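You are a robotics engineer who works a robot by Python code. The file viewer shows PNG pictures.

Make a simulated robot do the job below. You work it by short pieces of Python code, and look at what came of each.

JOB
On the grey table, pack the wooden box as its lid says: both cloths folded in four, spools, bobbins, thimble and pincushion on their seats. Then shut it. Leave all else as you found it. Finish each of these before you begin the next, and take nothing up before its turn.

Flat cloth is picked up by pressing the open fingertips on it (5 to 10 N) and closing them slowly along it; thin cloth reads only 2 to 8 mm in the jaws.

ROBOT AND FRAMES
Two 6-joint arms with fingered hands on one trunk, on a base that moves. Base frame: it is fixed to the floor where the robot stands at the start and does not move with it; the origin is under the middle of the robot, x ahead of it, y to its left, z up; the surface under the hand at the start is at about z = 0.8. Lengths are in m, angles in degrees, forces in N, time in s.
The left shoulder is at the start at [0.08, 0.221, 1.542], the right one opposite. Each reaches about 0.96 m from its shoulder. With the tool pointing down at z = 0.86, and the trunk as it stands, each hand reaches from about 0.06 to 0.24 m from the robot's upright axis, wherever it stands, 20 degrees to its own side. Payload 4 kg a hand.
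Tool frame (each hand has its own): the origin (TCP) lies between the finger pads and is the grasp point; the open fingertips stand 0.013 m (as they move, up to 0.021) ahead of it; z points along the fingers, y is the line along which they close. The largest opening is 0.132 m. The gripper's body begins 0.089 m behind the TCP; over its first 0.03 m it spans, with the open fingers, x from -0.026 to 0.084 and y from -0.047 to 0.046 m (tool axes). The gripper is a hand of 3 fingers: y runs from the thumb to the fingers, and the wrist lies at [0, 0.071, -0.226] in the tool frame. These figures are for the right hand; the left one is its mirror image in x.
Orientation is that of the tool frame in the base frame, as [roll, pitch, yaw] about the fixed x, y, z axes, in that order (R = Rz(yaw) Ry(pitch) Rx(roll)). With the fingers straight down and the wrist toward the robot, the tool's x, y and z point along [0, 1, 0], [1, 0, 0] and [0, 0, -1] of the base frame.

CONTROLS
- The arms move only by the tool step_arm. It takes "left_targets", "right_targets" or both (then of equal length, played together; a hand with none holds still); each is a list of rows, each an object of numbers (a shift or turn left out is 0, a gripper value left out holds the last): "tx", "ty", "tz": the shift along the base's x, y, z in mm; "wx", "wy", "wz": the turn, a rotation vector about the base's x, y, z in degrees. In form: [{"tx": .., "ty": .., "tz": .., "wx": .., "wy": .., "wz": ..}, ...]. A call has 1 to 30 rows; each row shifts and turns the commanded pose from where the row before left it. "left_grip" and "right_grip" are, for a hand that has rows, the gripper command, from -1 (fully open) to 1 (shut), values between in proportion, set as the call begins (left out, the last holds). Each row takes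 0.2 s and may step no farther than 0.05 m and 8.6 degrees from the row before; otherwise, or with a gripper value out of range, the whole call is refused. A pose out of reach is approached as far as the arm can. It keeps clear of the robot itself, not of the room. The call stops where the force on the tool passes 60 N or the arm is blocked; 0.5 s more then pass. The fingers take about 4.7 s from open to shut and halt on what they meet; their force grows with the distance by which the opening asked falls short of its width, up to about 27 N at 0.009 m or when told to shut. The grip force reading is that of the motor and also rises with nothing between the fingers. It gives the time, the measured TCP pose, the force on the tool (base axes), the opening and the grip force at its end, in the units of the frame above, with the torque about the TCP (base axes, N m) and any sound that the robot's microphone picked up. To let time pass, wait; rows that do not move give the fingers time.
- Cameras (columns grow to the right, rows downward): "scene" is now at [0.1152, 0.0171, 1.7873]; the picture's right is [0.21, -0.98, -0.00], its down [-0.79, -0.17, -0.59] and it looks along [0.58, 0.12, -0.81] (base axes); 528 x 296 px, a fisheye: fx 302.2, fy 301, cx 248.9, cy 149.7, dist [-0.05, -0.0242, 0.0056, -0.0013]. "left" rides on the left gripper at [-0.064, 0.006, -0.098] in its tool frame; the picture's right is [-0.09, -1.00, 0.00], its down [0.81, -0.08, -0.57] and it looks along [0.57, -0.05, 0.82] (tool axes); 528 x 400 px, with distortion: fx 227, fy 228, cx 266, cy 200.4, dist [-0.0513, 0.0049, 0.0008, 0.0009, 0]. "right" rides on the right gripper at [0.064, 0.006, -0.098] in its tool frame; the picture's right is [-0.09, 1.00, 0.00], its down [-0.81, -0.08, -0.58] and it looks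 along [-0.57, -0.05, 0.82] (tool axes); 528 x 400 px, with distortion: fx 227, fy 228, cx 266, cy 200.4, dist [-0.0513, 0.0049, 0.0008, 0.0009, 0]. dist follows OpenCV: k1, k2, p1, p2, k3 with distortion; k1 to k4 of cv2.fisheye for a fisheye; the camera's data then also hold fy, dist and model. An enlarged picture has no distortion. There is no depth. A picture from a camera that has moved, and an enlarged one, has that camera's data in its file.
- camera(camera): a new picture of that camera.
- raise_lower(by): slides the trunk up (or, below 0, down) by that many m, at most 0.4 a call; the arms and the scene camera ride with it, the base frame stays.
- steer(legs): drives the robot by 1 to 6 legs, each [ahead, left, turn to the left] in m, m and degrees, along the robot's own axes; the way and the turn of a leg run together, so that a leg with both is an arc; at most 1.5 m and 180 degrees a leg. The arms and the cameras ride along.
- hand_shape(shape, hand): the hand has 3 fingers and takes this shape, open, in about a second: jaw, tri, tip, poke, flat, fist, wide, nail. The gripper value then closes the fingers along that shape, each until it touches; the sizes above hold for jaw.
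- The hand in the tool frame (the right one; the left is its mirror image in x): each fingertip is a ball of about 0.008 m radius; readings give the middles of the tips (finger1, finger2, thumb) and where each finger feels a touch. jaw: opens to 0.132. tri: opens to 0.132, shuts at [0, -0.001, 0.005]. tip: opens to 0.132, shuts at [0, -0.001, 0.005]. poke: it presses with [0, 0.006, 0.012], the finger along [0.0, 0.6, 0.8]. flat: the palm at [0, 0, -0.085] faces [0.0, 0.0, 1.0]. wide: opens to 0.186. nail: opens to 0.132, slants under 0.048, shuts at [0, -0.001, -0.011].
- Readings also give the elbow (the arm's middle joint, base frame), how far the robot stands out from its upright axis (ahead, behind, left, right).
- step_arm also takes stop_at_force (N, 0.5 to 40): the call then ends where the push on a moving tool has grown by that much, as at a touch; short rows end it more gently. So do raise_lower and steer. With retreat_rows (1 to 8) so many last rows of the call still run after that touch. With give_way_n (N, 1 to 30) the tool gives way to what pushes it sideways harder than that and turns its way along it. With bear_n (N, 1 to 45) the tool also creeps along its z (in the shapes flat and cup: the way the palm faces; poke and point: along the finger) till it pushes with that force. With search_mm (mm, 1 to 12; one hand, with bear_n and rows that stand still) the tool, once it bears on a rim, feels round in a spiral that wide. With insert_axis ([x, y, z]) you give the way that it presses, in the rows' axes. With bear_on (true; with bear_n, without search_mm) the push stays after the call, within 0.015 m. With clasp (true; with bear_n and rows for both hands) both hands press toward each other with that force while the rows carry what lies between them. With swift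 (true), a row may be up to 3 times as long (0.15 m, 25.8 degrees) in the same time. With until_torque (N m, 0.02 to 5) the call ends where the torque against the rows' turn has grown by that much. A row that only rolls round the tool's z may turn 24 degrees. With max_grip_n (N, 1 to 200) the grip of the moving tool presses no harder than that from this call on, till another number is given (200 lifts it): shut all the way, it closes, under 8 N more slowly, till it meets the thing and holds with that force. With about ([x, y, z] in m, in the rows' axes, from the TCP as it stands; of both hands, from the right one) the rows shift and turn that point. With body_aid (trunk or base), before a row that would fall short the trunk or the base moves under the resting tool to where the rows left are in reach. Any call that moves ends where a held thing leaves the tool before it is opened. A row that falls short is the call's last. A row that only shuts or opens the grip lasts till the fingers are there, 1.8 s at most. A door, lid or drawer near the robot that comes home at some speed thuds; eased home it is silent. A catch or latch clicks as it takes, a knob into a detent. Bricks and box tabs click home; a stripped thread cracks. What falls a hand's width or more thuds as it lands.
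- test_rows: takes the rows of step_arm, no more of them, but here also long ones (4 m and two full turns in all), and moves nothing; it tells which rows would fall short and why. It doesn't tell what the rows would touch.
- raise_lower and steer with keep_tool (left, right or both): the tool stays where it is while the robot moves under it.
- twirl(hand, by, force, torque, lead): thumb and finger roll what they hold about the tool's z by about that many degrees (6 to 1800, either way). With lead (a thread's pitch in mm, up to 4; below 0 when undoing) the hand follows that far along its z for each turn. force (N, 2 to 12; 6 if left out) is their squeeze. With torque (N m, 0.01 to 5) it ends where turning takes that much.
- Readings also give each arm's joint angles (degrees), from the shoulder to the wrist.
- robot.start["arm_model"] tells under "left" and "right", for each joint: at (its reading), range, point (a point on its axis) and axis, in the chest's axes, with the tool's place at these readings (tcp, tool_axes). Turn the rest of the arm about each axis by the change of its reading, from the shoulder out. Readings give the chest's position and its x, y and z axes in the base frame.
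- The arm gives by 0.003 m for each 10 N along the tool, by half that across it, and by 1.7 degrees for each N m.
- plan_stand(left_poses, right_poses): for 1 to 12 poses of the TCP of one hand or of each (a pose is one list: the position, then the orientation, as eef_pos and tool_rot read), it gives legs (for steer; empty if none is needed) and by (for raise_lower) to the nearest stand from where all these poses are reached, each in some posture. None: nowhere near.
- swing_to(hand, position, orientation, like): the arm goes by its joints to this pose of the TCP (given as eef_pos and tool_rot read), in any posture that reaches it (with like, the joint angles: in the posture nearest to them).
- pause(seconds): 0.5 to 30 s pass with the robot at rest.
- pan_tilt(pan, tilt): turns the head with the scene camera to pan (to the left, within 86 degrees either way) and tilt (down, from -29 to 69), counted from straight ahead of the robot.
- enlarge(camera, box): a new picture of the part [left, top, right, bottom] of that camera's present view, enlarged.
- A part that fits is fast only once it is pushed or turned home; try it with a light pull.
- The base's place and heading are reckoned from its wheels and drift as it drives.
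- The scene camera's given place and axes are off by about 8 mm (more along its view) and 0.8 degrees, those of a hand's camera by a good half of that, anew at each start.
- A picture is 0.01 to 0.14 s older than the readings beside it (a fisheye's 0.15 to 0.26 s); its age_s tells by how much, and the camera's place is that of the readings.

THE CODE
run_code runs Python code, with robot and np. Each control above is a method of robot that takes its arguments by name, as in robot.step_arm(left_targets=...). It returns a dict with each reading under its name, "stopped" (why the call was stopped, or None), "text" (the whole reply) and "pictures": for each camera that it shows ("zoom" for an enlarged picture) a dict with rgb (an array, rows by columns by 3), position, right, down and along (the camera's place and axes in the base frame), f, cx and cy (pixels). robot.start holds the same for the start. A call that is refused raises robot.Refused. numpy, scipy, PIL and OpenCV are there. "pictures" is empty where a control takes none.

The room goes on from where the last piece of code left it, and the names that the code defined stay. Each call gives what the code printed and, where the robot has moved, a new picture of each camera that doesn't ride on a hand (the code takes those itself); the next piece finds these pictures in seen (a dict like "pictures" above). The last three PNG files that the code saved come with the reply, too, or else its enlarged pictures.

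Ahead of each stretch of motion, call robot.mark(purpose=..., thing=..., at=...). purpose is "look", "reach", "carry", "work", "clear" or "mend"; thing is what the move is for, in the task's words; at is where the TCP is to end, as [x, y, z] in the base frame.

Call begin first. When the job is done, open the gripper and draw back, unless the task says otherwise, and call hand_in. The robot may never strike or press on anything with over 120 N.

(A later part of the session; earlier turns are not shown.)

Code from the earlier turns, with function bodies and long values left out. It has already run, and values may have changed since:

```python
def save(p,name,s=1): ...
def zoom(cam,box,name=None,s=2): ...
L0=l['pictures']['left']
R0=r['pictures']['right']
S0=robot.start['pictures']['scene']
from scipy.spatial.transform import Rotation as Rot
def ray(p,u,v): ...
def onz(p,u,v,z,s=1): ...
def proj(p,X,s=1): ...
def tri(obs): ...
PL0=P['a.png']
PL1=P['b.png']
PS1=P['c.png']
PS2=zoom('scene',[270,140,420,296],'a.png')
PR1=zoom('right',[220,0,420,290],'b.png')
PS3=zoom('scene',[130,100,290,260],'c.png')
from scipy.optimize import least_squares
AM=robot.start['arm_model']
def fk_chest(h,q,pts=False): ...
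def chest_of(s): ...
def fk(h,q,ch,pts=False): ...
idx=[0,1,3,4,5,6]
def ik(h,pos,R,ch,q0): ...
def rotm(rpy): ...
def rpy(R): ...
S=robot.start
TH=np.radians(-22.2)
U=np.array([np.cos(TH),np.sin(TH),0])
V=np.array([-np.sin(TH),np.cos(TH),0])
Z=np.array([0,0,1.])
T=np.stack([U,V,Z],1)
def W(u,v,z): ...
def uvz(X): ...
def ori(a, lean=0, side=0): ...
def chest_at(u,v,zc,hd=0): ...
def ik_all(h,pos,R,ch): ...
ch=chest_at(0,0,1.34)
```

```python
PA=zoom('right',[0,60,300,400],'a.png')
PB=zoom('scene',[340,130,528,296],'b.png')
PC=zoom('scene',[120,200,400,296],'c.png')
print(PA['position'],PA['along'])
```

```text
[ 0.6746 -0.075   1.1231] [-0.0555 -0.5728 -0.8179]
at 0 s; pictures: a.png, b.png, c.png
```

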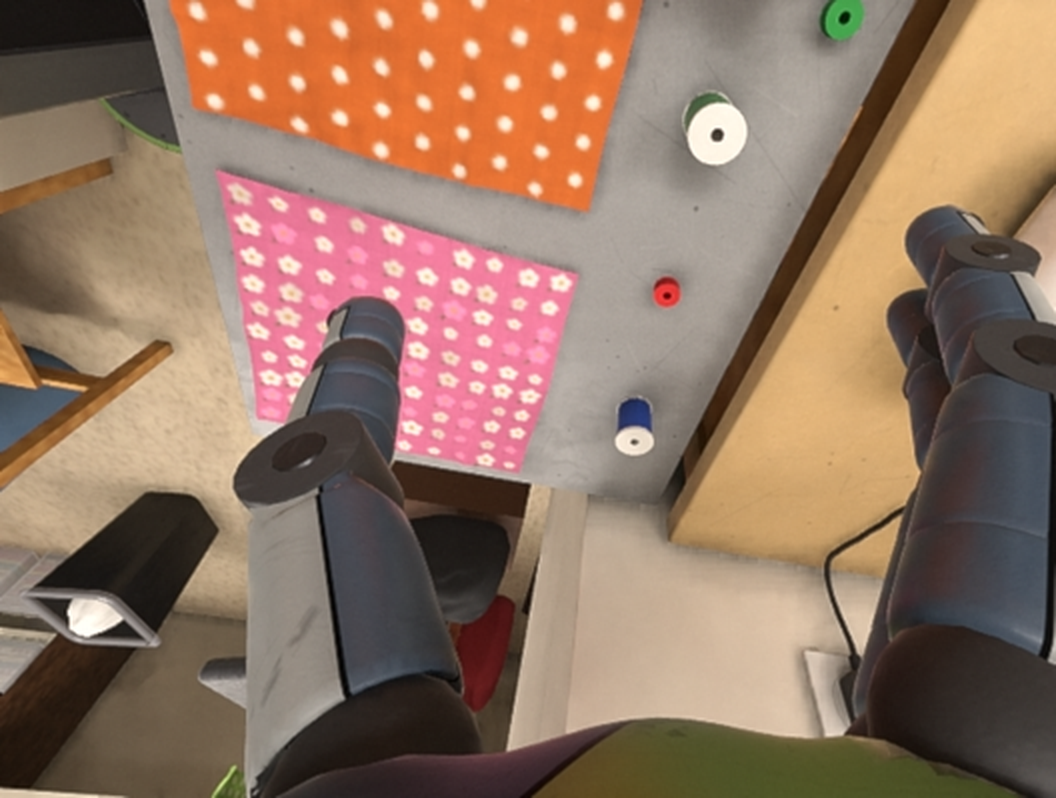

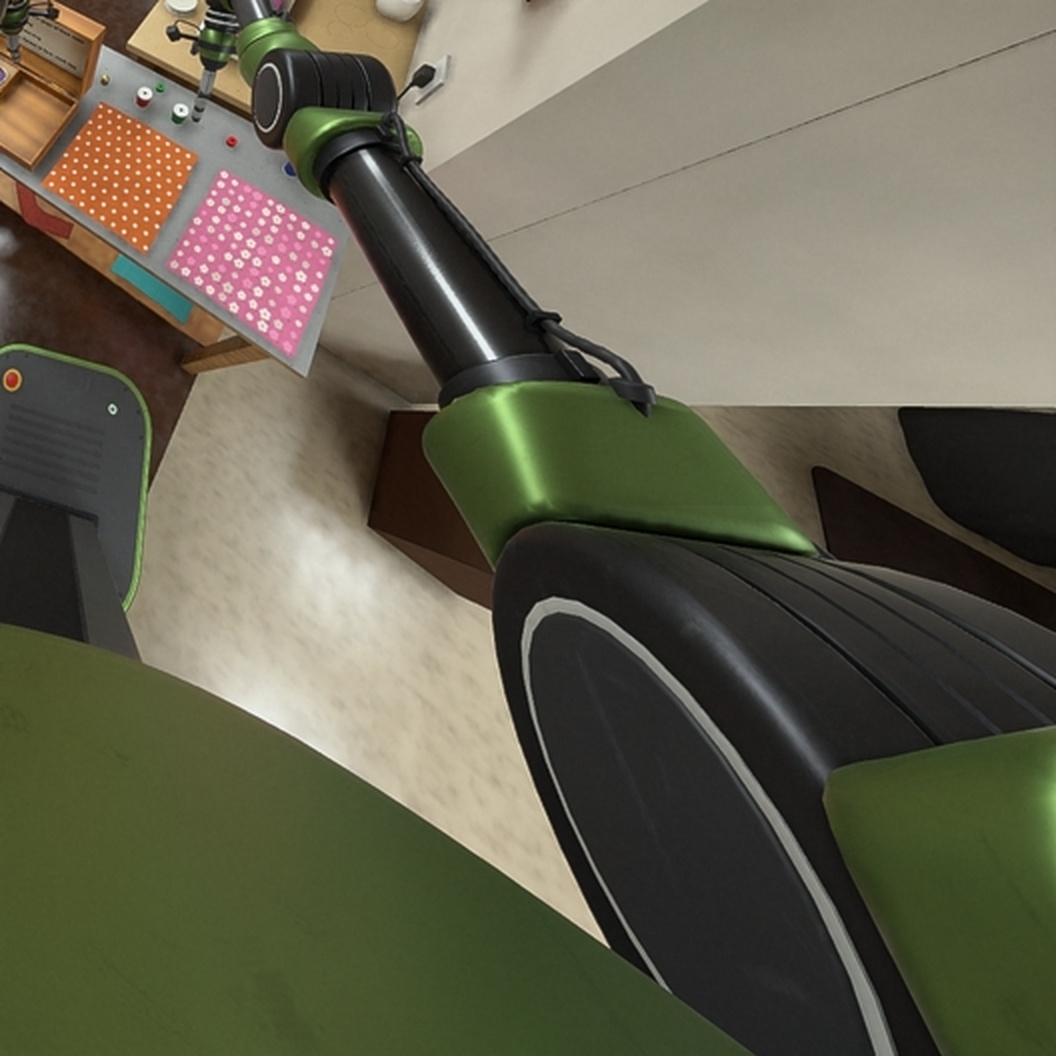

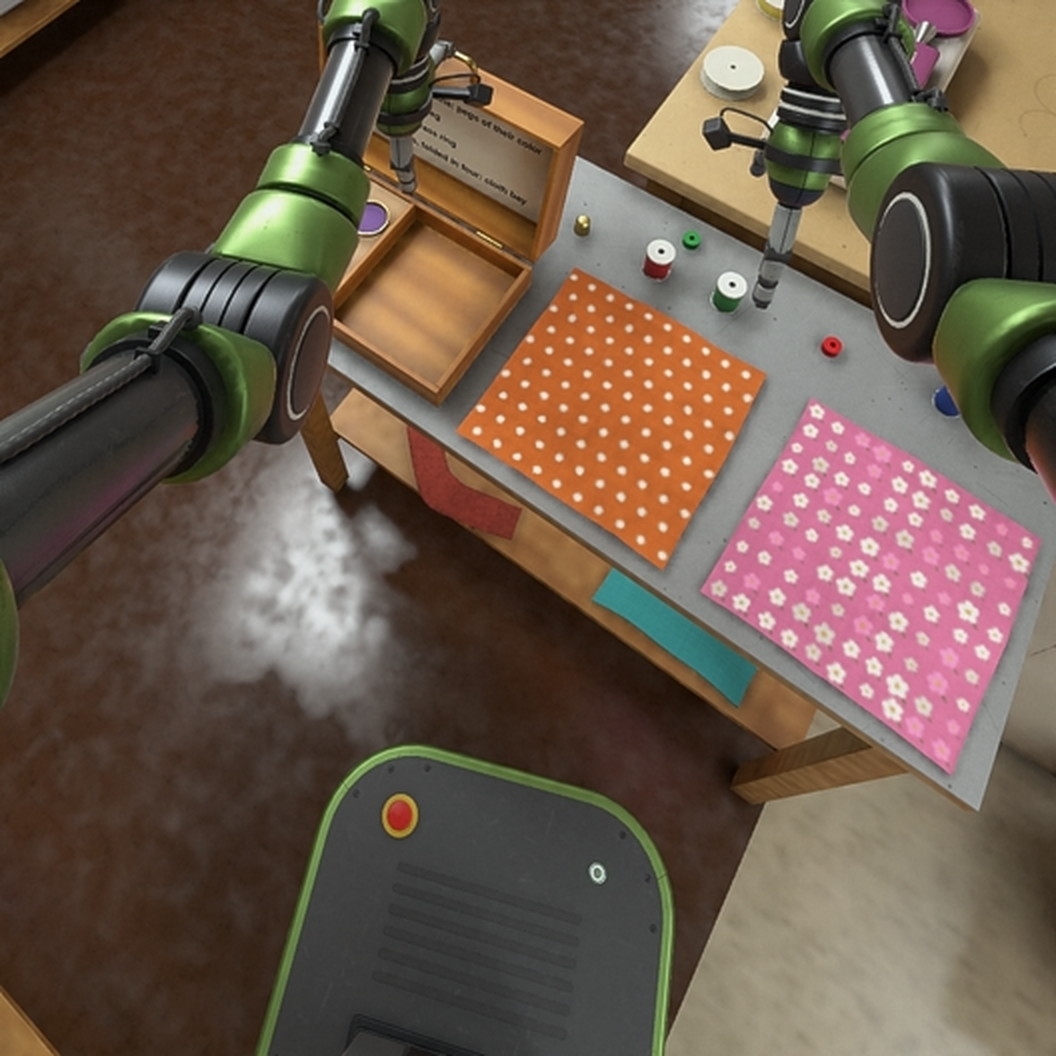

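```python
def vline(obs):
    A=[];b=[]
    for p,u,v in obs:
        o,d=ray(p,(u+.5)/2-.5,(v+.5)/2-.5); n=np.array([-d[1],d[0]]); n/=np.linalg.norm(n); A.append(n); b.append(n@o[:2])
    x=np.linalg.lstsq(np.array(A),np.array(b),rcond=None)[0]; return uvz([*x,0])
print('jamb front edge',vline([(PB,900,406),(PA,520,640)]))
print('jamb corner',vline([(PB,800,130),(PA,560,620)]))
print('jamb back',vline([(PB,600,65),(PA,578,620)]))
print('jamb floor',uvz(onz(PB,400,403,0,2)),uvz(onz(PB,333,345,0,2)))
for u,v in [(410,746),(620,795),(672,900),(335,800)]: print('base',onz(PC,u,v,0.25,2))
for u,v in [(750,803),(335,490)]: print('leg',uvz(onz(PC,u,v,0.0,2)))
print('shelf',uvz(onz(PC,780,748,0.2,2)),uvz(onz(PC,330,428,0.2,2)))
for n,p,u,v,z in [('box NR top',PS1,462,962,.815),('box FR top',PS1,707,640,.815),('bay FL',PS1,401,474,.815),('bay NL',PS1,186,775,.815),('bay FR',PS1,694,643,.815),('bay NR',PS1,456,950,.815),('lid top R front',PS1,779,322,1.0),('lid top R back',PS1,848,252,.99),('lid bot R',PS1,716,625,.815),('lid bot R back',PS1,776,558,.805)]:
    print(n,uvz(onz(p,u,v,z,2)))
```

```text
jamb front edge [ 0.741  -0.9022  0.    ]
jamb corner [ 0.7537 -0.4853  0.    ]
jamb back [ 0.745 -0.311  0.   ]
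jamb floor [ 0.6835 -0.8296  0.    ] [ 0.7229 -0.6206  0.    ]
base [0.2077 0.1335 0.25  ]
base [ 0.2125 -0.1643  0.25  ]
base [ 0.1134 -0.2442  0.25  ]
base [0.125  0.2187 0.25  ]
leg [ 0.3921 -0.27    0.    ]
leg [0.4023 0.5932 0.    ]
shelf [ 0.4454 -0.2417  0.2   ] [0.4476 0.6099 0.2   ]
box NR top [0.4149 0.3247 0.815 ]
box FR top [0.6036 0.3226 0.815 ]
bay FL [0.5986 0.4922 0.815 ]
bay NL [0.4172 0.4755 0.815 ]
bay FR [0.599  0.3267 0.815 ]
bay NR [0.4178 0.3299 0.815 ]
lid top R front [0.6495 0.3274 1.    ]
lid top R back [0.7044 0.3261 0.99  ]
lid bot R [0.6126 0.3234 0.815 ]
lid bot R back [0.6647 0.3221 0.805 ]
at 0 s; pictures: none, as the robot has not moved
```

```python
poses=[('left',.445,.157,.785,90,0),('right',.61,.157,.785,-90,0),('left',.445,.19,.93,90,0),('right',.61,.19,.93,-90,0),
('left',.445,.06,.80,90,-35),('right',.61,.06,.80,-90,35),
('left',.53,.125,.787,0,0),('left',.53,.2,.94,0,-25),('left',.575,.41,.94,0,-30),('left',.44,.41,.82,0,-35),
('left',.45,-.15,.785,90,0),('right',.615,-.15,.785,-90,0),('left',.45,-.1,.93,90,0),('right',.615,-.1,.93,-90,0),('left',.45,.13,.80,90,35),('right',.615,.13,.80,-90,-35),('left',.53,.07,.787,0,0)]
def seed(h,a): return [0,20,0,70,np.clip(a,-40,40)*1.0,-100,a]
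for bu,bv,zc in [(0,0,1.43),(0,0.05,1.43),(0.03,0.05,1.44),(0.06,0.05,1.45),(0.06,0.08,1.46),(0.08,0.05,1.47)]:
    ch=chest_at(bu+.006,bv,zc); out=[]
    for h,u,v,z,a,le in poses:
        q,e=ik(h,W(u,v,z),ori(a,le),ch,seed(h,a)); out.append('%d/%d%s'%(q[3],q[5],'' if e<1 else '!%d'%e))
    print(bu,bv,zc,' '.join(out))
```

```text
0 0 1.43 91/-89 12/-47!18 113/-111 47/-70 81/-87 12/-72!3 46/-114!15 106/-114!58 92/-114!20 100/-99 68/-61 50/-81 98/-86 78/-97 73/-100 12/-55!58 46/-114!4
0 0.05 1.43 90/-84 12/-51!2 113/-106 58/-76 75/-85 8/-77 46/-114!5 105/-114!56 96/-114!26 104/-99 59/-56 50/-84 92/-82 79/-100 75/-93 12/-57!37 41/-112
0.03 0.05 1.44 93/-83 34/-57 117/-105 65/-77 78/-84 2/-77!10 52/-114!12 109/-114!52 101/-114!25 106/-97 63/-55 57/-85 96/-80 85/-101 78/-93 12/-56!25 50/-114
0.06 0.05 1.45 95/-81 44/-59 120/-103 71/-78 81/-83 2/-78!21 58/-114!15 113/-114!47 105/-114!22 107/-94 66/-53 63/-86 99/-79 90/-102 80/-93 12/-56!14 56/-114!1
0.06 0.08 1.46 93/-76 46/-60 118/-99 74/-79 74/-80 2/-80!16 57/-114 110/-114!39 105/-114!17 107/-92 57/-49 60/-87 93/-75 88/-103 78/-88 12/-56!7 49/-110
0.08 0.05 1.47 94/-78 44/-56 120/-100 73/-76 79/-80 2/-77!20 61/-114!5 113/-114!34 106/-114!11 105/-90 64/-50 63/-85 99/-75 91/-100 78/-93 12/-54!13 57/-112
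at 0 s; pictures: none, as the robot has not moved
```

```python
poses=[('left',.527,.257,.787,0,0),('right',.527,.057,.787,0,0),('left',.55,.257,.85,0,-18),('left',.56,.257,.93,0,-35),('right',.56,.057,.93,0,-35),
('left',.44,.257,.80,0,-40),('right',.44,.057,.80,0,-40),
('left',.50,.157,.787,90,0),('left',.50,.2,.94,70,0),('left',.575,.41,.94,0,-35),('left',.44,.41,.82,0,-40),
('left',.53,-.05,.787,0,0),('right',.53,-.25,.787,0,0),('left',.56,-.05,.93,0,-35),('right',.56,-.25,.93,0,-35),('left',.50,-.1,.787,90,0)]
for bu,bv,zc in [(0.08,0,1.48),(0.10,0,1.49),(0.12,0,1.50),(0.12,0,1.52),(0.14,0,1.52),(0.1,0.05,1.51)]:
    ch=chest_at(bu+.006,bv,zc); out=[]
    for h,u,v,z,a,le in poses:
        q,e=ik(h,W(u,v,z),ori(a,le),ch,seed(h,a)); out.append('%d/%d%s'%(q[3],q[5],'' if e<1 else '!%d'%e))
    print(bu,bv,zc,' '.join(out))
```

```text
0.08 0 1.48 63/-114!12 40/-103 91/-114 112/-109 95/-107 104/-77 87/-82 85/-83 108/-114!21 103/-110 100/-84 41/-104 63/-114!12 96/-107 112/-109 70/-58
0.1 0 1.49 66/-114!8 44/-103 93/-113 113/-108 96/-105 103/-74 86/-80 86/-82 109/-114!17 105/-109 100/-82 44/-104 66/-114!8 97/-106 113/-108 71/-56
0.12 0 1.5 69/-114!4 46/-102 94/-112 114/-106 97/-104 103/-72 86/-78 87/-81 111/-114!12 106/-107 99/-80 47/-103 69/-114!4 98/-104 114/-106 72/-54
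0.12 0 1.52 64/-112 38/-97 90/-108 111/-102 94/-101 98/-69 81/-74 82/-78 108/-114!2 103/-104 95/-76 39/-98 64/-111 95/-101 111/-102 66/-51
0.14 0 1.52 69/-112 45/-99 93/-108 114/-102 97/-101 99/-67 82/-74 85/-78 110/-114!2 106/-104 96/-76 45/-100 68/-112 98/-101 114/-102 69/-50
0.1 0.05 1.51 63/-113 46/-103 89/-110 110/-104 99/-103 99/-71 88/-76 81/-74 107/-111 105/-106 99/-77 12/-86!4 61/-112 87/-101 109/-104 58/-48
at 0 s; pictures: none, as the robot has not moved
```

```python
from scipy.interpolate import CubicSpline, PchipInterpolator
from scipy.spatial.transform import Slerp, RotationSpline
ST=[robot.start]
def cur(h): 
    s=ST[-1]; return np.array(s[h+'_eef_pos']),rotm(s[h+'_tool_rot'])
def gv(w): return float(np.clip(1-2*w/0.132,-1,1))
def dense(wps,n=400):
    # wps: list of (pos,R); parametrised by chord length (rotation counted in)
    P_=np.array([w[0] for w in wps]); Rs=Rot.from_matrix([w[1] for w in wps])
    d=np.linalg.norm(np.diff(P_,axis=0),axis=1); a=(Rs[1:]*Rs[:-1].inv()).magnitude()
    return P_,Rs,np.maximum(np.maximum(d,a*0.3),1e-4)
def plan(paths,step=0.035,n=None,ease=True):
    # paths: {hand:[(pos,R),...]} with equal numbers of waypoints; starts at the present pose
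    D={h:dense([cur(h)]+list(w)) for h,w in paths.items()}
    seg=np.max([D[h][2] for h in D],axis=0); s=np.r_[0,np.cumsum(seg)]
    if n is None: n=int(np.clip(np.ceil(s[-1]/step*(1.3 if ease else 1.0)),1,30))
    t=np.linspace(0,1,n+1)
    if ease and n>2:
        tt=np.linspace(0,1,401); w=np.minimum(1,np.minimum(tt+0.03,1.03-tt)/0.25); c=np.r_[0,np.cumsum((w[1:]+w[:-1])/2)]; t=np.interp(t,tt,c/c[-1])
    out={}
    for h,(P_,Rs,_) in D.items():
        ss=np.clip(t*s[-1],0,s[-1])
        pp=PchipInterpolator(s,P_@T)(ss)@T.T if len(s)>2 else P_[0]+np.outer(t,P_[1]-P_[0])
        rr=Slerp(s,Rs)(ss); out[h]=(pp,rr)
    return out
def rows_of(pp,rr):
    dp=np.diff(pp,axis=0)*1000; dr=np.degrees((rr[1:]*rr[:-1].inv()).as_rotvec())
    return [dict(tx=float(a[0]),ty=float(a[1]),tz=float(a[2]),wx=float(b[0]),wy=float(b[1]),wz=float(b[2])) for a,b in zip(dp,dr)]
def check(pl,verbose=True):
    ch=chest_of(ST[-1]); ok=True
    for h,(pp,rr) in pl.items():
        q=np.array(ST[-1][h+'_joint angles']); es=[];qs=[]
        for p_,r_ in zip(pp,rr.as_matrix()):
            q,e=ik(h,p_,r_,ch,q); es.append(e); qs.append(q)
        qs=np.array(qs)
        if verbose: print(h,'n',len(pp)-1,'max err %.1f'%max(es),'qmin',np.round(qs.min(0)),'qmax',np.round(qs.max(0)))
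        ok&=max(es)<3
    return ok
def show(s=None,hands=('left','right')):
    s=s or ST[-1]
    print('t',s['time_s'],'stopped:',s['stopped'])
    for h in hands:
        R=T.T@rotm(s[h+'_tool_rot'])
        print(h,'uvz',uvz(s[h+'_eef_pos']),'a %.1f'%np.degrees(np.arctan2(R[1,1],R[0,1])),'zaxis',np.round(R[:,2],3),'F',np.round(uvz(s[h+'_contact_force']),1),'gap',s[h+'_finger_gap'],'gf',s[h+'_gripper_force'],'q',np.round(s[h+'_joint angles']))
    for k in s:
        if 'sound' in k or 'touch' in k or 'hear' in k: print(k,s[k])
def run(pl,grips={},extra=0,**kw):
    a={h+'_targets':rows_of(*pl[h])+[{}]*extra for h in pl}
    for h,g in grips.items(): a[h+'_grip']=g
    s=robot.step_arm(**a,**kw); ST.append(s); show(s,tuple(pl)); return s
def go(paths,grips={},step=0.035,n=None,ease=True,extra=0,force=False,**kw):
    pl=plan(paths,step,n,ease)
    if not check(pl) and not force: print('NOT RUN'); return None
    return run(pl,grips,extra,**kw)
def pic(cam,name=None,s=2):
    p=robot.camera(camera=cam)['pictures'][cam]; p['cam']=cam
    if name: save(p,name,s)
    return p
paths={'left':[(W(.54,.39,1.05),ori(12,-33)),(W(.50,.262,1.0),ori(0,-38))],'right':[(W(.60,.09,1.03),ori(12,-20)),(W(.50,.052,1.0),ori(0,-38))]}
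pl=plan(paths); print(check(pl))
print(robot.test_rows(left_targets=rows_of(*pl['left']),right_targets=rows_of(*pl['right']))['text'])
```

```text
left n 10 max err 2.0 qmin [ -19.    7.    0.   57.   -1. -115.   -5.] qmax [   0.   38.    0.   97.   -0. -106.   -0.]
right n 10 max err 53.5 qmin [ -19.   -5.    0.   12.    1. -115.    7.] qmax [  -7.   61.    0.  111.    7. -107.   41.]
False
right hand would fall short: row 1, 2, 3, 4, 5, 6, 7, 8, 9, 10 (row 1: joint 5 at its end (1 is at the shoulder); short by 0.007 m and 2.0 degrees; another posture of the arm reaches the last pose; with body_aid the robot looks for a place from which the rows are in reach)
left fingertips at the last pose, as now bent (base frame): [[0.613, 0.019, 1.043], [0.622, 0.041, 1.043], [0.508, 0.075, 0.952]]
right fingertips at the last pose, as now bent (base frame): [[0.54, -0.154, 1.044], [0.531, -0.176, 1.044], [0.426, -0.12, 0.953]]
at 0 s; pictures: scene
```

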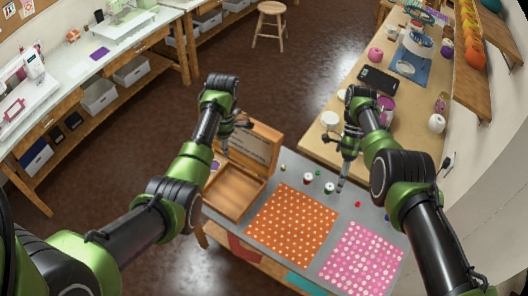

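```python
paths={'left':[(W(.55,.41,1.045),ori(14,-35)),(W(.52,.262,.96),ori(0,-40))],'right':[(W(.64,.10,1.00),ori(14,-26)),(W(.52,.052,.96),ori(0,-40))]}
pl=plan(paths); print(check(pl))
print(robot.test_rows(left_targets=rows_of(*pl['left']),right_targets=rows_of(*pl['right']))['text'])
```

```text
left n 12 max err 0.0 qmin [ -19.    9.    0.   57.   -0. -112.   -5.] qmax [  0.  38.   0.  91.   0. -97.  -0.]
right n 12 max err 20.0 qmin [ -18.   -4.    0.   12.   -0. -115.    7.] qmax [ -7.  61.   0. 103.   5. -99.  40.]
False
right hand would fall short: row 2, 3, 4, 5, 6, 7, 8, 9, 10, 11, 12 (row 2: joint 5 at its end (1 is at the shoulder); short by 0.004 m and 4.0 degrees; another posture of the arm reaches the last pose; with body_aid the robot looks for a place from which the rows are in reach)
left fingertips at the last pose, as now bent (base frame): [[0.63, 0.012, 1.005], [0.639, 0.034, 1.005], [0.528, 0.067, 0.91]]
right fingertips at the last pose, as now bent (base frame): [[0.557, -0.161, 1.006], [0.548, -0.183, 1.006], [0.446, -0.128, 0.911]]
at 0 s; pictures: scene
```

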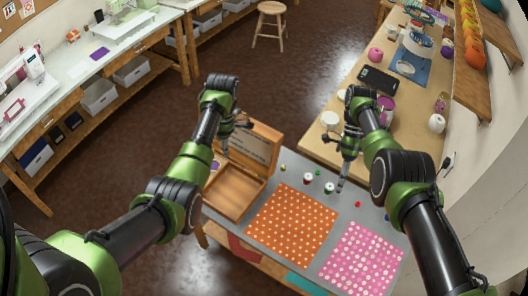

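```python
def easeT(n):
    tt=np.linspace(0,1,401); w=np.minimum(1,np.minimum(tt+0.03,1.03-tt)/0.25); c=np.r_[0,np.cumsum((w[1:]+w[:-1])/2)]
    return np.interp(np.linspace(0,1,n+1),tt,c/c[-1])
def jplan(h,wps,n,seeds=None):
    ch=chest_of(ST[-1]); q0=np.array(ST[-1][h+'_joint angles'],float); p0,R0_=cur(h)
    qs=[q0]
    for i,(p_,R_) in enumerate(wps):
        q,e=ik(h,p_,R_,ch,qs[-1] if seeds is None else seeds[i]); qs.append(q)
        if e>1: print('ik err',h,e,q)
    qs=np.array(qs); s=np.r_[0,np.cumsum(dense([(p0,R0_)]+list(wps))[2])]
    t=easeT(n); Q=PchipInterpolator(s,qs)(t*s[-1]) if len(s)>2 else qs[0]+np.outer(t,qs[1]-qs[0])
    F=[fk(h,q,ch) for q in Q]; pp=np.array([f[0] for f in F]); rr=Rot.from_matrix([f[1] for f in F])
    pp=pp+np.outer(1-t,p0-pp[0]); dr=(Rot.from_matrix(R0_)*rr[0].inv()).as_rotvec(); rr=Rot.from_rotvec(np.outer(1-t,dr))*rr
    return pp,rr
def tst(pl):
    t=robot.test_rows(**{h+'_targets':rows_of(*pl[h]) for h in pl})['text']
    print('\n'.join(x for x in t.split('\n') if 'fingertips' not in x)); return 'fall short' not in t
pl={'left':plan({'left':paths['left']},n=13)['left'],'right':jplan('right',[paths['right'][-1]],13)}
print(pl['right'][0]@T)
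if tst(pl):
    robot.mark(purpose='reach',thing='orange cloth',at=list(W(.52,.262,.96)))
    run(pl,{'left':gv(.045),'right':gv(.045)})
    L1=pic('left','a.png'); R1=pic('right','b.png'); print(ST[-1]['text'])
```

```text
[[0.6719 0.1237 1.0253]
 [0.6714 0.1246 1.018 ]
 [0.6697 0.1261 1.0033]
 [0.665  0.127  0.9831]
 [0.6568 0.1261 0.9638]
 [0.6458 0.1231 0.9485]
 [0.6322 0.1181 0.9372]
 [0.6163 0.111  0.9304]
 [0.5985 0.1019 0.928 ]
 [0.579  0.0909 0.9301]
 [0.5582 0.0781 0.937 ]
 [0.539  0.0654 0.9469]
 [0.5261 0.0564 0.9554]
 [0.52   0.052  0.96  ]]
every row is in reach
t 3.9 stopped: None
left uvz [0.5184 0.2615 0.961 ] a 0.1 zaxis [ 0.643  0.001 -0.766] F [-0.2  1.  -0.3] gap 0.0455 gf 0.1 q [-19.   8.   0.  89.   0. -97.  -3.]
right uvz [0.5165 0.05   0.9621] a -0.2 zaxis [ 0.643  0.003 -0.766] F [ 0.5  0.9 -0.4] gap 0.0457 gf 0.1 q [-18.  -5.   0. 104.   0. -99.  40.]
time_s: 3.9
left_eef_pos: [0.5788, 0.0462, 0.961]
left_tool_rot: [140.0, 0.0, 67.9]
left_contact_force: [0.2, 1.0, -0.3]
left_wrist_torque: [-0.13, 0.02, -0.1]
left_finger_gap: 0.0455
left_gripper_force: 0.1
left_shape: jaw
left_fingertips: [[-0.012, 0.0302, 0.0044], [0.0124, 0.0306, 0.0045], [-0.0004, -0.0323, 0.0046]]
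left_joint angles: [-18.8, 8.3, 0.0, 88.8, 0.0, -97.0, -3.3]
left_elbow: [0.167, 0.191, 1.176]
right_eef_pos: [0.4971, -0.1489, 0.9621]
right_tool_rot: [140.0, -0.2, 67.8]
right_contact_force: [0.8, 0.6, -0.4]
right_wrist_torque: [-0.08, 0.04, -0.09]
right_finger_gap: 0.0457
right_gripper_force: 0.1
right_shape: jaw
right_fingertips: [[0.012, 0.0299, 0.0051], [-0.0128, 0.0296, 0.0047], [0.0001, -0.032, 0.0038]]
right_joint angles: [-17.8, -5.3, 0.0, 104.4, 0.0, -98.9, 40.0]
right_elbow: [0.083, -0.22, 1.165]
left joints allow a turn about the tool's z of: [160.0, -170.0]
right joints allow a turn about the tool's z of: [110.0, -220.0]
trunk travel left (down, up): [-0.794, 0.046]
robot x, y, heading: [0.0021, 0.0, -0.1]
stands out: [0.62, 0.29, 0.31, 0.31]
chest position: [0.0028, -0.0002, 1.5414]
chest axes: [[1.0, 0.0, -0.0018], [0.0, 1.0, 0.0001], [0.0018, -0.0001, 1.0]]
head pan, tilt: [12.0, 53.4]
at 4 s; pictures: scene, a.png, b.png
```

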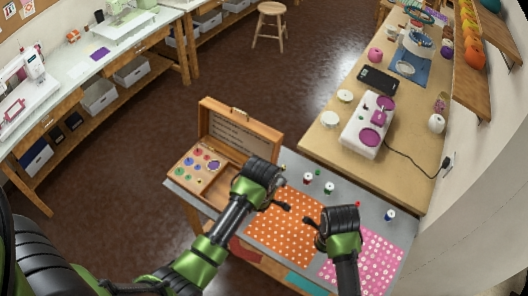

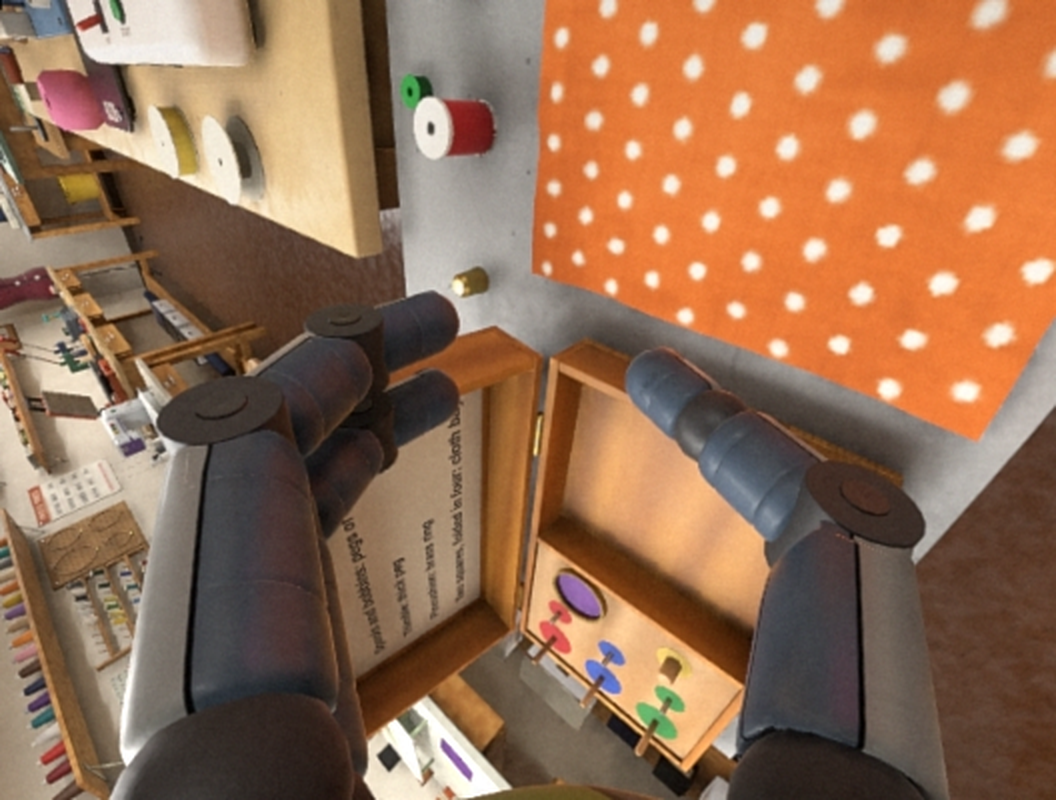

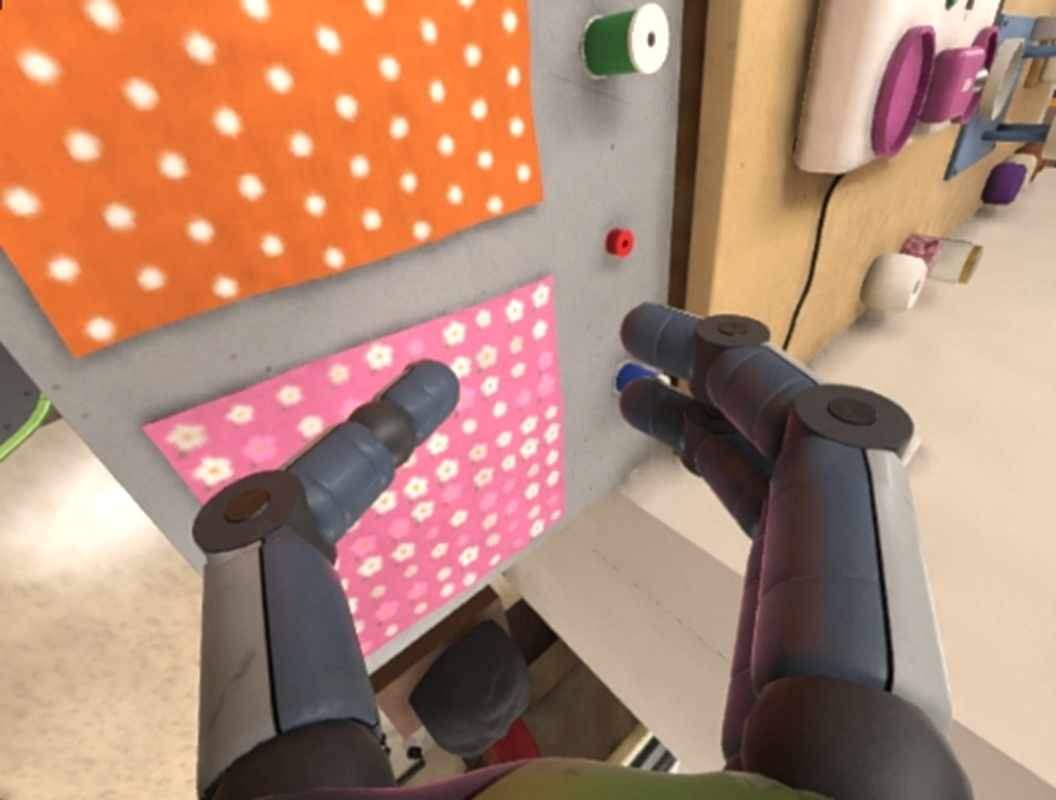

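```python
S1=pic('scene')
PS4=zoom('scene',[160,90,290,220],'a.png')
PL2=zoom('left',[240,260,390,400],'b.png')
PS5=zoom('scene',[270,150,420,296],'c.png')
print(S1['position'],S1['along'])
```

```text
[0.1114 0.0164 1.7876] [ 0.5812  0.1244 -0.8042]
at 4 s; pictures: a.png, b.png, c.png
```

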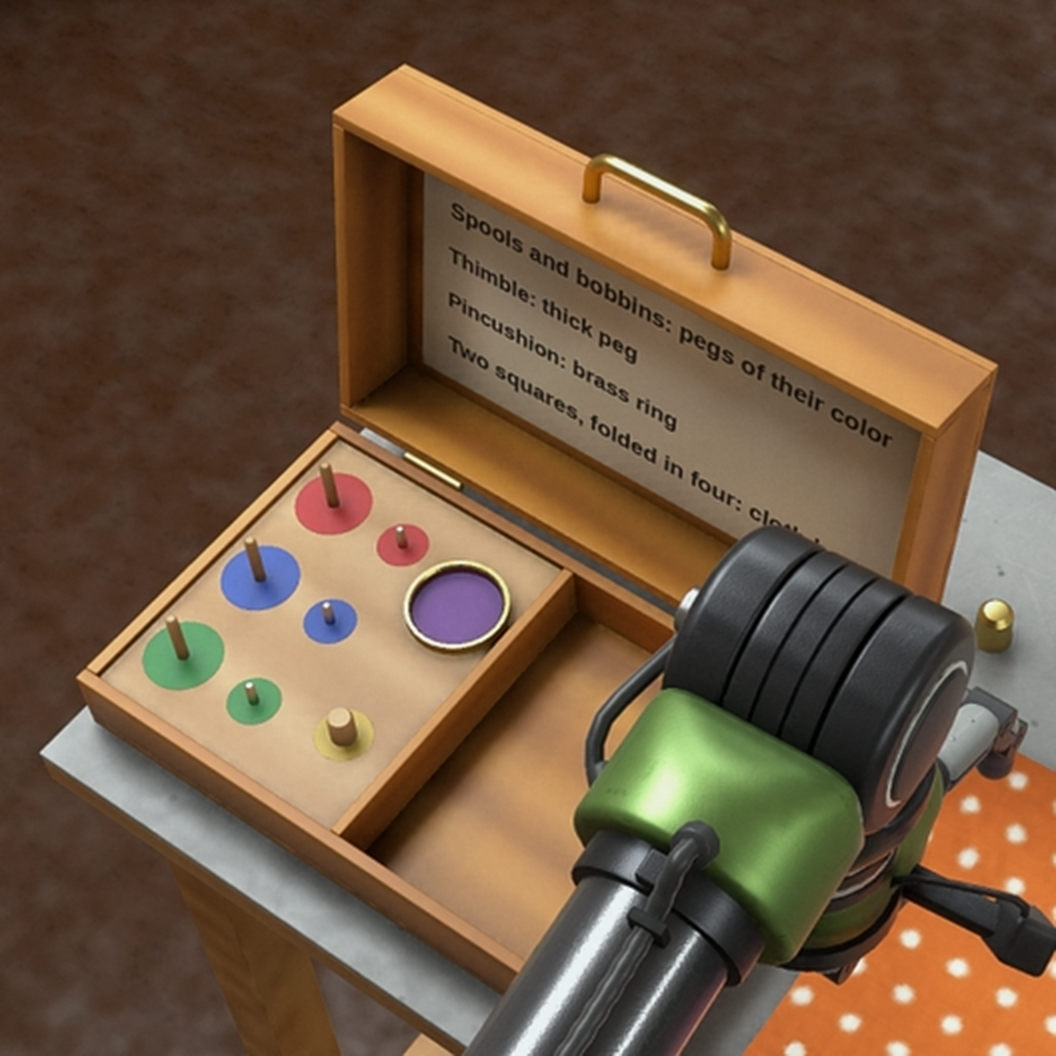

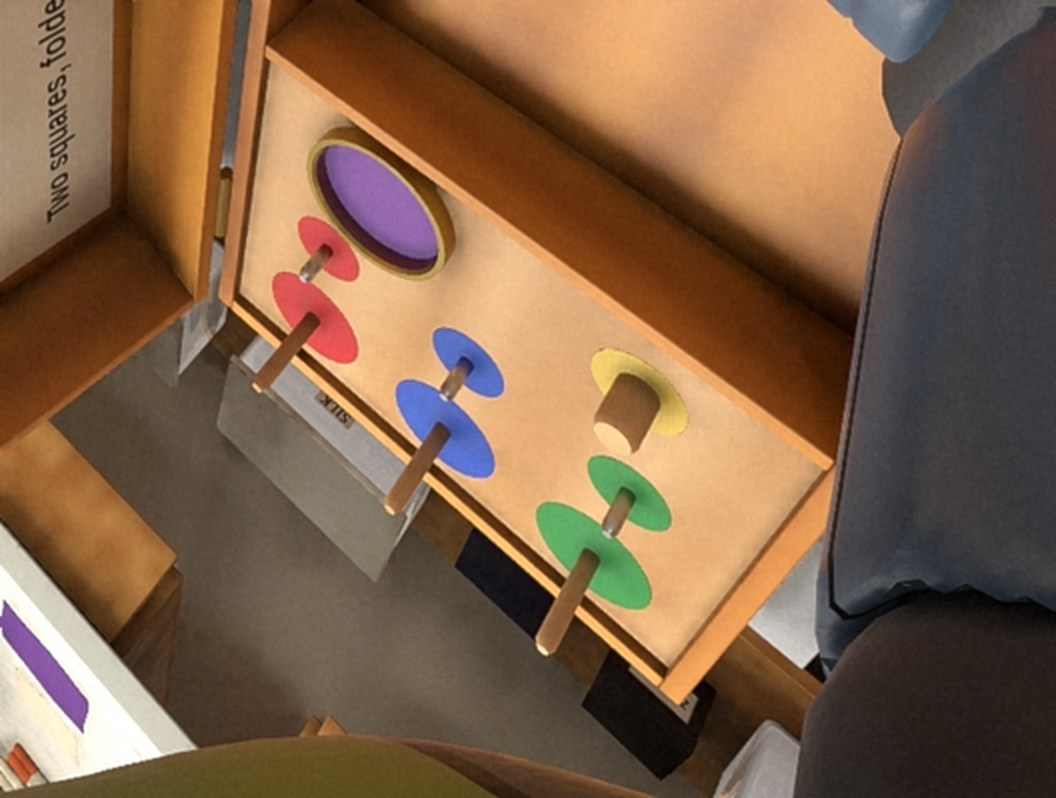

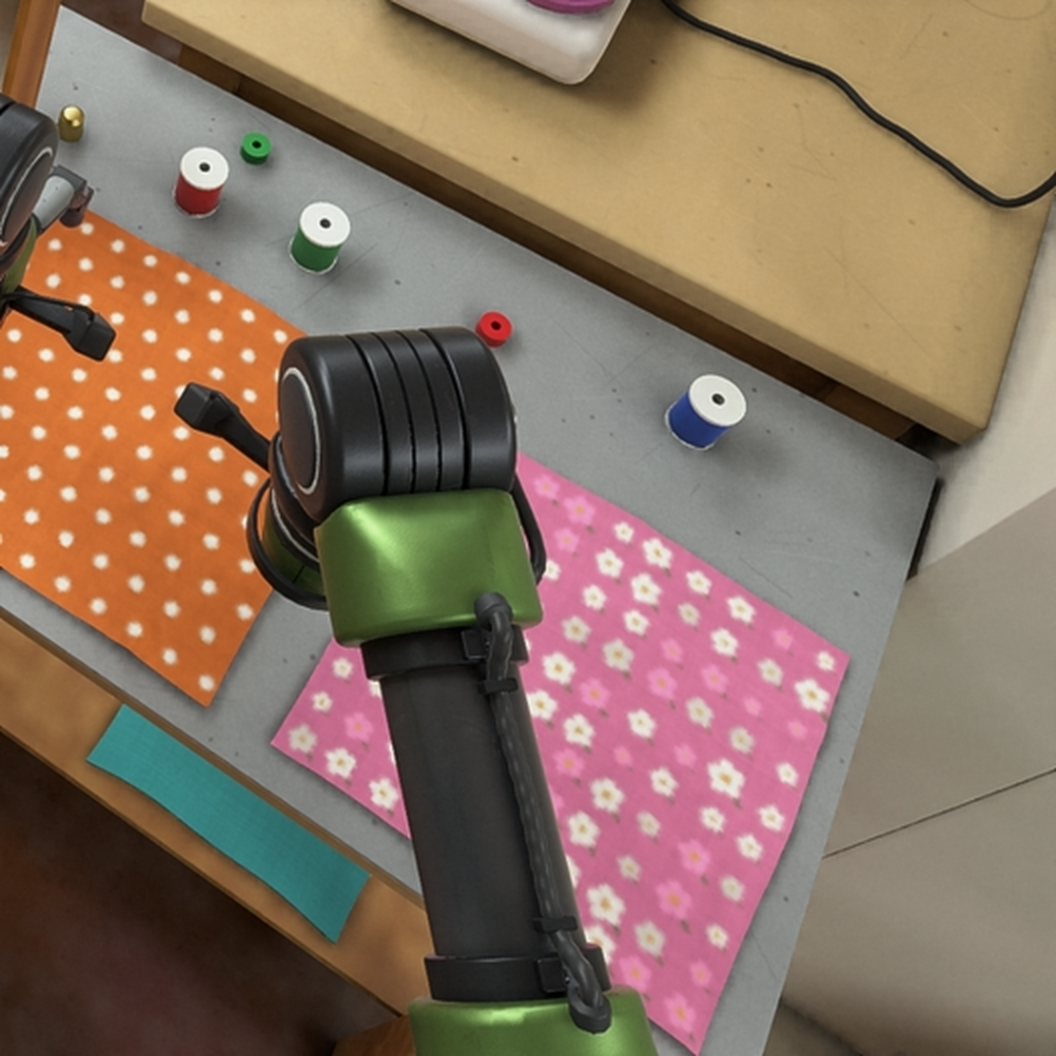

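```python
for p in (S0,S1,PS1,PS2,PS3,PS4,PS5,PB,PC): p['cam']='scene'
for p in (L0,L1,PL0,PL1,PL2): p['cam']='left'
for p in (R0,R1,PR1,PA): p['cam']='right'
CAL={c:np.zeros(6) for c in ('scene','left','right')}
def cor(p,cal=None):
    d=(cal or CAL)[p['cam']]; A=np.stack([p['right'],p['down'],p['along']],1)
    u_,_,vt=np.linalg.svd(A); A=u_@vt
    B=A@Rot.from_rotvec(d[:3]).as_matrix(); q=dict(p)
    q['right'],q['down'],q['along']=B[:,0],B[:,1],B[:,2]; q['position']=np.array(p['position'])+A@d[3:]
    return q
def nrm(p,u,v,s):
    o,d=ray(p,(u+.5)/s-.5,(v+.5)/s-.5); A=np.stack([p['right'],p['down'],p['along']],1); c=np.linalg.solve(A,d); return c/np.linalg.norm(c)
OBS={
'pr':[(PS4,325,467),(PL2,258,387),(PL0,317,482)],'pb':[(PS4,250,539),(PL2,392,509),(PL0,456,592)],'pg':[(PS4,172,619),(PL2,543,650),(PL0,601,705)],
'sr':[(PS4,400,528),(PL2,305,277),(PL0,411,366)],'sb':[(PS4,326,603),(PL2,445,395),(PL0,559,479)],'sg':[(PS4,250,685),(PL2,608,533),(PL0,713,596)],
'pt':[(PS4,340,716),(PL2,615,437)],
'oFR':[(PS2,384,408),(PR1,321,415),(R1,543,202)],'pFL':[(PS2,460,447),(PR1,308,491),(R1,552,276)],'pFR':[(PS2,852,688),(PR1,237,736),(R1,565,514)],
'oNR':[(PS2,209,740),(R0,139,205),(R1,77,358)],'pNL':[(PS2,272,776),(R0,159,260),(R1,143,427)],
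'oFL':[(PS2,60,227),(L1,531,272)],'oNL':[(PS3,758,827),(L1,979,440)],
'rs':[(PS2,206,199),(PR1,548,78),(L1,431,128)],'gs':[(PS2,326,255),(PR1,479,320),(R1,651,39)],'gb':[(PS2,258,176),(PR1,635,176),(L1,411,91)],'rb':[(PS2,496,357),(PR1,416,518),(R1,625,243)],
'bs':[(PS5,718,399),(PR1,376,698)],
'boxFL':[(PS4,333,421),(PL0,218,419),(PL2,219,296)],'boxNL':[(PS4,77,676),(PL0,650,759),(PL2,679,704)],
}
def ba(OBS,groups={},sig=0.0015,verbose=True):
    cams=['scene','left','right']; names=list(OBS)
    X0=np.array([tri([(cor(o[0]),o[1],o[2],2) for o in OBS[n]])[0] for n in names])
    pics={id(o[0]):o[0] for n in names for o in OBS[n]}; keys=list(pics)
    pi=np.array([keys.index(id(o[0])) for n in names for o in OBS[n]]); xi=np.array([i for i,n in enumerate(names) for o in OBS[n]])
    dd=np.array([nrm(o[0],o[1],o[2],2) for n in names for o in OBS[n]])
    sg=np.array([np.hypot(0.5/o[0]['f'],0.0008) for n in names for o in OBS[n]])
    gi={g:[names.index(n) for n in ns if n in names] for g,ns in groups.items()}
    def f(x,raw=False):
        cal={c:x[6*i:6*i+6] for i,c in enumerate(cams)}; X=x[18:].reshape(-1,3)
        cp=[cor(pics[k],cal) for k in keys]; O=np.array([c['position'] for c in cp]); A=np.array([[c['right'],c['down'],c['along']] for c in cp])
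        c=np.einsum('nij,nj->ni',A[pi],X[xi]-O[pi]); c/=np.linalg.norm(c,axis=1,keepdims=True)
        e=(c-dd)/sg[:,None]
        if raw: return np.linalg.norm(e,axis=1)
        pr=np.r_[cal['scene'][:3]/.014,cal['scene'][3:]/.008,cal['left'][:3]/.008,cal['left'][3:]/.004,cal['right'][:3]/.008,cal['right'][3:]/.004]
        ge=[ (X[ix,2]-X[ix,2].mean())/0.0007 for g,ix in gi.items()]
        return np.r_[e.ravel(),pr,np.concatenate(ge) if ge else []]
    r=least_squares(f,np.r_[np.concatenate([CAL[c] for c in cams]),X0.ravel()],loss='soft_l1',f_scale=2,x_scale=0.01)
    for i,c in enumerate(cams): CAL[c]=r.x[6*i:6*i+6].copy()
    X=r.x[18:].reshape(-1,3); e=f(r.x,True)
    cov=np.linalg.inv(r.jac.T@r.jac); sd=np.sqrt(np.diag(cov))
    for i,c in enumerate(cams): print(c,np.degrees(CAL[c][:3]).round(2),(CAL[c][3:]*1000).round(1),'sd',np.degrees(sd[6*i:6*i+3]).round(2),(sd[6*i+3:6*i+6]*1000).round(1))
    print('rms',np.sqrt((e**2).mean()))
    if verbose:
        for i,n in enumerate(names):
            if not n.startswith('_'): print(n,uvz(X[i]),e[xi==i].round(1))
    return dict(zip(names,X))
GR={'cl':['oFR','pFL','pFR','oNR','pNL','oFL','oNL'],'tall':['pr','pb','pg'],'short':['sr','sb','sg'],'sp':['rs','gs','bs'],'bo':['gb','rb'],'box':['boxFL','boxNL']}
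X=ba(OBS,GR)
```

```text
scene [ 0.53 -0.46 -1.13] [-3.6  1.  20.3] sd [0.3  0.3  0.19] [5.7 5.8 2.9]
left [-0.   -0.24  0.06] [-1.6 -2.7  0.3] sd [0.23 0.25 0.21] [2.  2.6 1.4]
right [-0.27 -0.29  0.11] [-1.1  1.4 -2.9] sd [0.21 0.25 0.26] [1.9 2.1 2.7]
rms 0.583192184395797
pr [0.5591 0.6287 0.8596] [0.8 0.2 0.2]
pb [0.5037 0.6283 0.8595] [0.5 0.5 0.1]
pg [0.4486 0.6271 0.8598] [0.4 0.2 0.1]
sr [0.5599 0.5838 0.8413] [0.4 0.3 0. ]
sb [0.5047 0.5832 0.8413] [0.8 0.3 0.3]
sg [0.4494 0.5824 0.8414] [0.3 0.2 0.1]
pt [0.4598 0.535  0.8437] [0.5 0.2]
oFR [0.6568 0.0509 0.8005] [0.8 0.2 0.8]
pFL [ 0.6604 -0.0004  0.8002] [0.  0.6 0.6]
pFR [ 0.6544 -0.2515  0.7999] [0.7 0.6 0.6]
oNR [0.4041 0.0466 0.8007] [0.6 1.4 0.3]
pNL [0.4091 0.0075 0.8   ] [0.4 1.5 0.6]
oFL [0.6511 0.3012 0.8004] [1.1 0.8]
oNL [0.3997 0.2974 0.8003] [0.9 0.5]
rs [0.707  0.2206 0.8392] [0.4 0.1 0.1]
gs [0.7152 0.1323 0.8392] [0.3 0.3 0.4]
gb [0.7654 0.2041 0.809 ] [0.3 0.2 0.4]
rb [0.7292 0.0062 0.8092] [0.3 0.3 0.3]
bs [ 0.7429 -0.127   0.8393] [0.6 0.3]
boxFL [0.5991 0.6611 0.8306] [1.7 0.7 0.6]
boxNL [0.4086 0.658  0.8307] [0.6 0.2 0.1]
at 4 s; pictures: none, as the robot has not moved
```

```python
poses=[('left',.527,.274,.80,0,0),('right',.529,.074,.80,0,0),('left',.55,.274,.86,0,-18),('left',.56,.274,.94,0,-35),('right',.56,.074,.94,0,-35),
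('left',.44,.274,.815,0,-40),('right',.44,.074,.815,0,-40),
('left',.50,.174,.80,90,0),('left',.50,.2,.95,70,0),('left',.575,.42,.95,0,-35),('left',.44,.42,.83,0,-40),
('left',.535,-.022,.80,0,0),('right',.53,-.222,.80,0,0),('left',.56,-.022,.94,0,-35),('right',.56,-.222,.94,0,-35),('left',.50,-.1,.80,90,0)]
for bu,bv,zc in [(0.12,0.026,1.541),(0.13,0.026,1.541),(0.14,0.026,1.541)]:
    ch=chest_at(bu+.003,bv,zc); out=[]
    for h,u,v,z,a,le in poses:
        q,e=ik(h,W(u,v,z),ori(a,le),ch,seed(h,a)); out.append('%d/%d%s'%(q[3],q[5],'' if e<1 else '!%d'%e))
    print(bu,bv,zc,' '.join(out))
print(W(.125,.026,0))
for u,v in [(410,746),(620,795),(672,900),(335,800)]: print('base',onz(cor(PC),u,v,0.2,2),onz(cor(PC),u,v,0.3,2))
for u,v in [(750,803),(335,490)]: print('leg',uvz(onz(cor(PC),u,v,0.0,2)))
```

```text
0.12 0.026 1.541 62/-110 34/-95 88/-106 109/-100 93/-99 97/-68 81/-73 80/-76 106/-111 102/-102 94/-74 31/-94 61/-110 93/-99 109/-100 60/-47
0.13 0.026 1.541 64/-110 38/-97 90/-106 110/-100 94/-99 97/-67 81/-73 81/-76 107/-111 103/-102 94/-74 36/-96 63/-110 94/-99 110/-100 61/-47
0.14 0.026 1.541 66/-111 42/-98 91/-106 111/-100 96/-99 98/-66 82/-73 82/-76 109/-111 105/-102 95/-74 40/-97 65/-111 96/-99 112/-100 63/-47
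[ 0.1256 -0.0232  0.    ]
base [0.2334 0.1389 0.2   ] [0.2265 0.1315 0.3   ]
base [ 0.2446 -0.1654  0.2   ] [ 0.237  -0.1534  0.3   ]
base [ 0.145 -0.249  0.2  ] [ 0.1438 -0.2317  0.3   ]
base [0.1471 0.224  0.2   ] [0.1457 0.2112 0.3   ]
leg [ 0.4225 -0.2505  0.    ]
leg [0.415  0.6062 0.    ]
at 4 s; pictures: none, as the robot has not moved
```

```python
robot.mark(purpose='reach',thing='orange cloth',at=list(W(.52,.262,.96)))
s=robot.steer(legs=[[0.126,0.001,-22.1]],keep_tool='both'); ST.append(s); show(); print(s['robot x, y, heading'],s['chest position'],s['stands out'])
s=robot.pan_tilt(pan=12,tilt=69); ST.append(s)
L2=pic('left','a.png'); R2=pic('right','b.png'); S2=pic('scene')
PS6=zoom('scene',[120,30,420,230],'c.png'); PS6['cam']='scene'
```

```text
t 8.0 stopped: None
left uvz [0.5175 0.2622 0.9613] a 0.1 zaxis [ 0.641 -0.004 -0.767] F [ 1.2 -0.5  0.2] gap 0.0455 gf 0.0 q [  4. -24.   0. 120.   0. -96.  -4.]
right uvz [0.5159 0.0508 0.9617] a 0.1 zaxis [ 0.643 -0.006 -0.766] F [0.7 0.5 0.1] gap 0.0457 gf 0.1 q [-48.  -8.   0. 107.  -0. -99.  48.]
[0.1212, -0.0249, -22.0] [0.124, -0.0232, 1.5414] [0.44, 0.29, 0.3, 0.32]
at 9 s; pictures: scene, a.png, b.png, c.png
```

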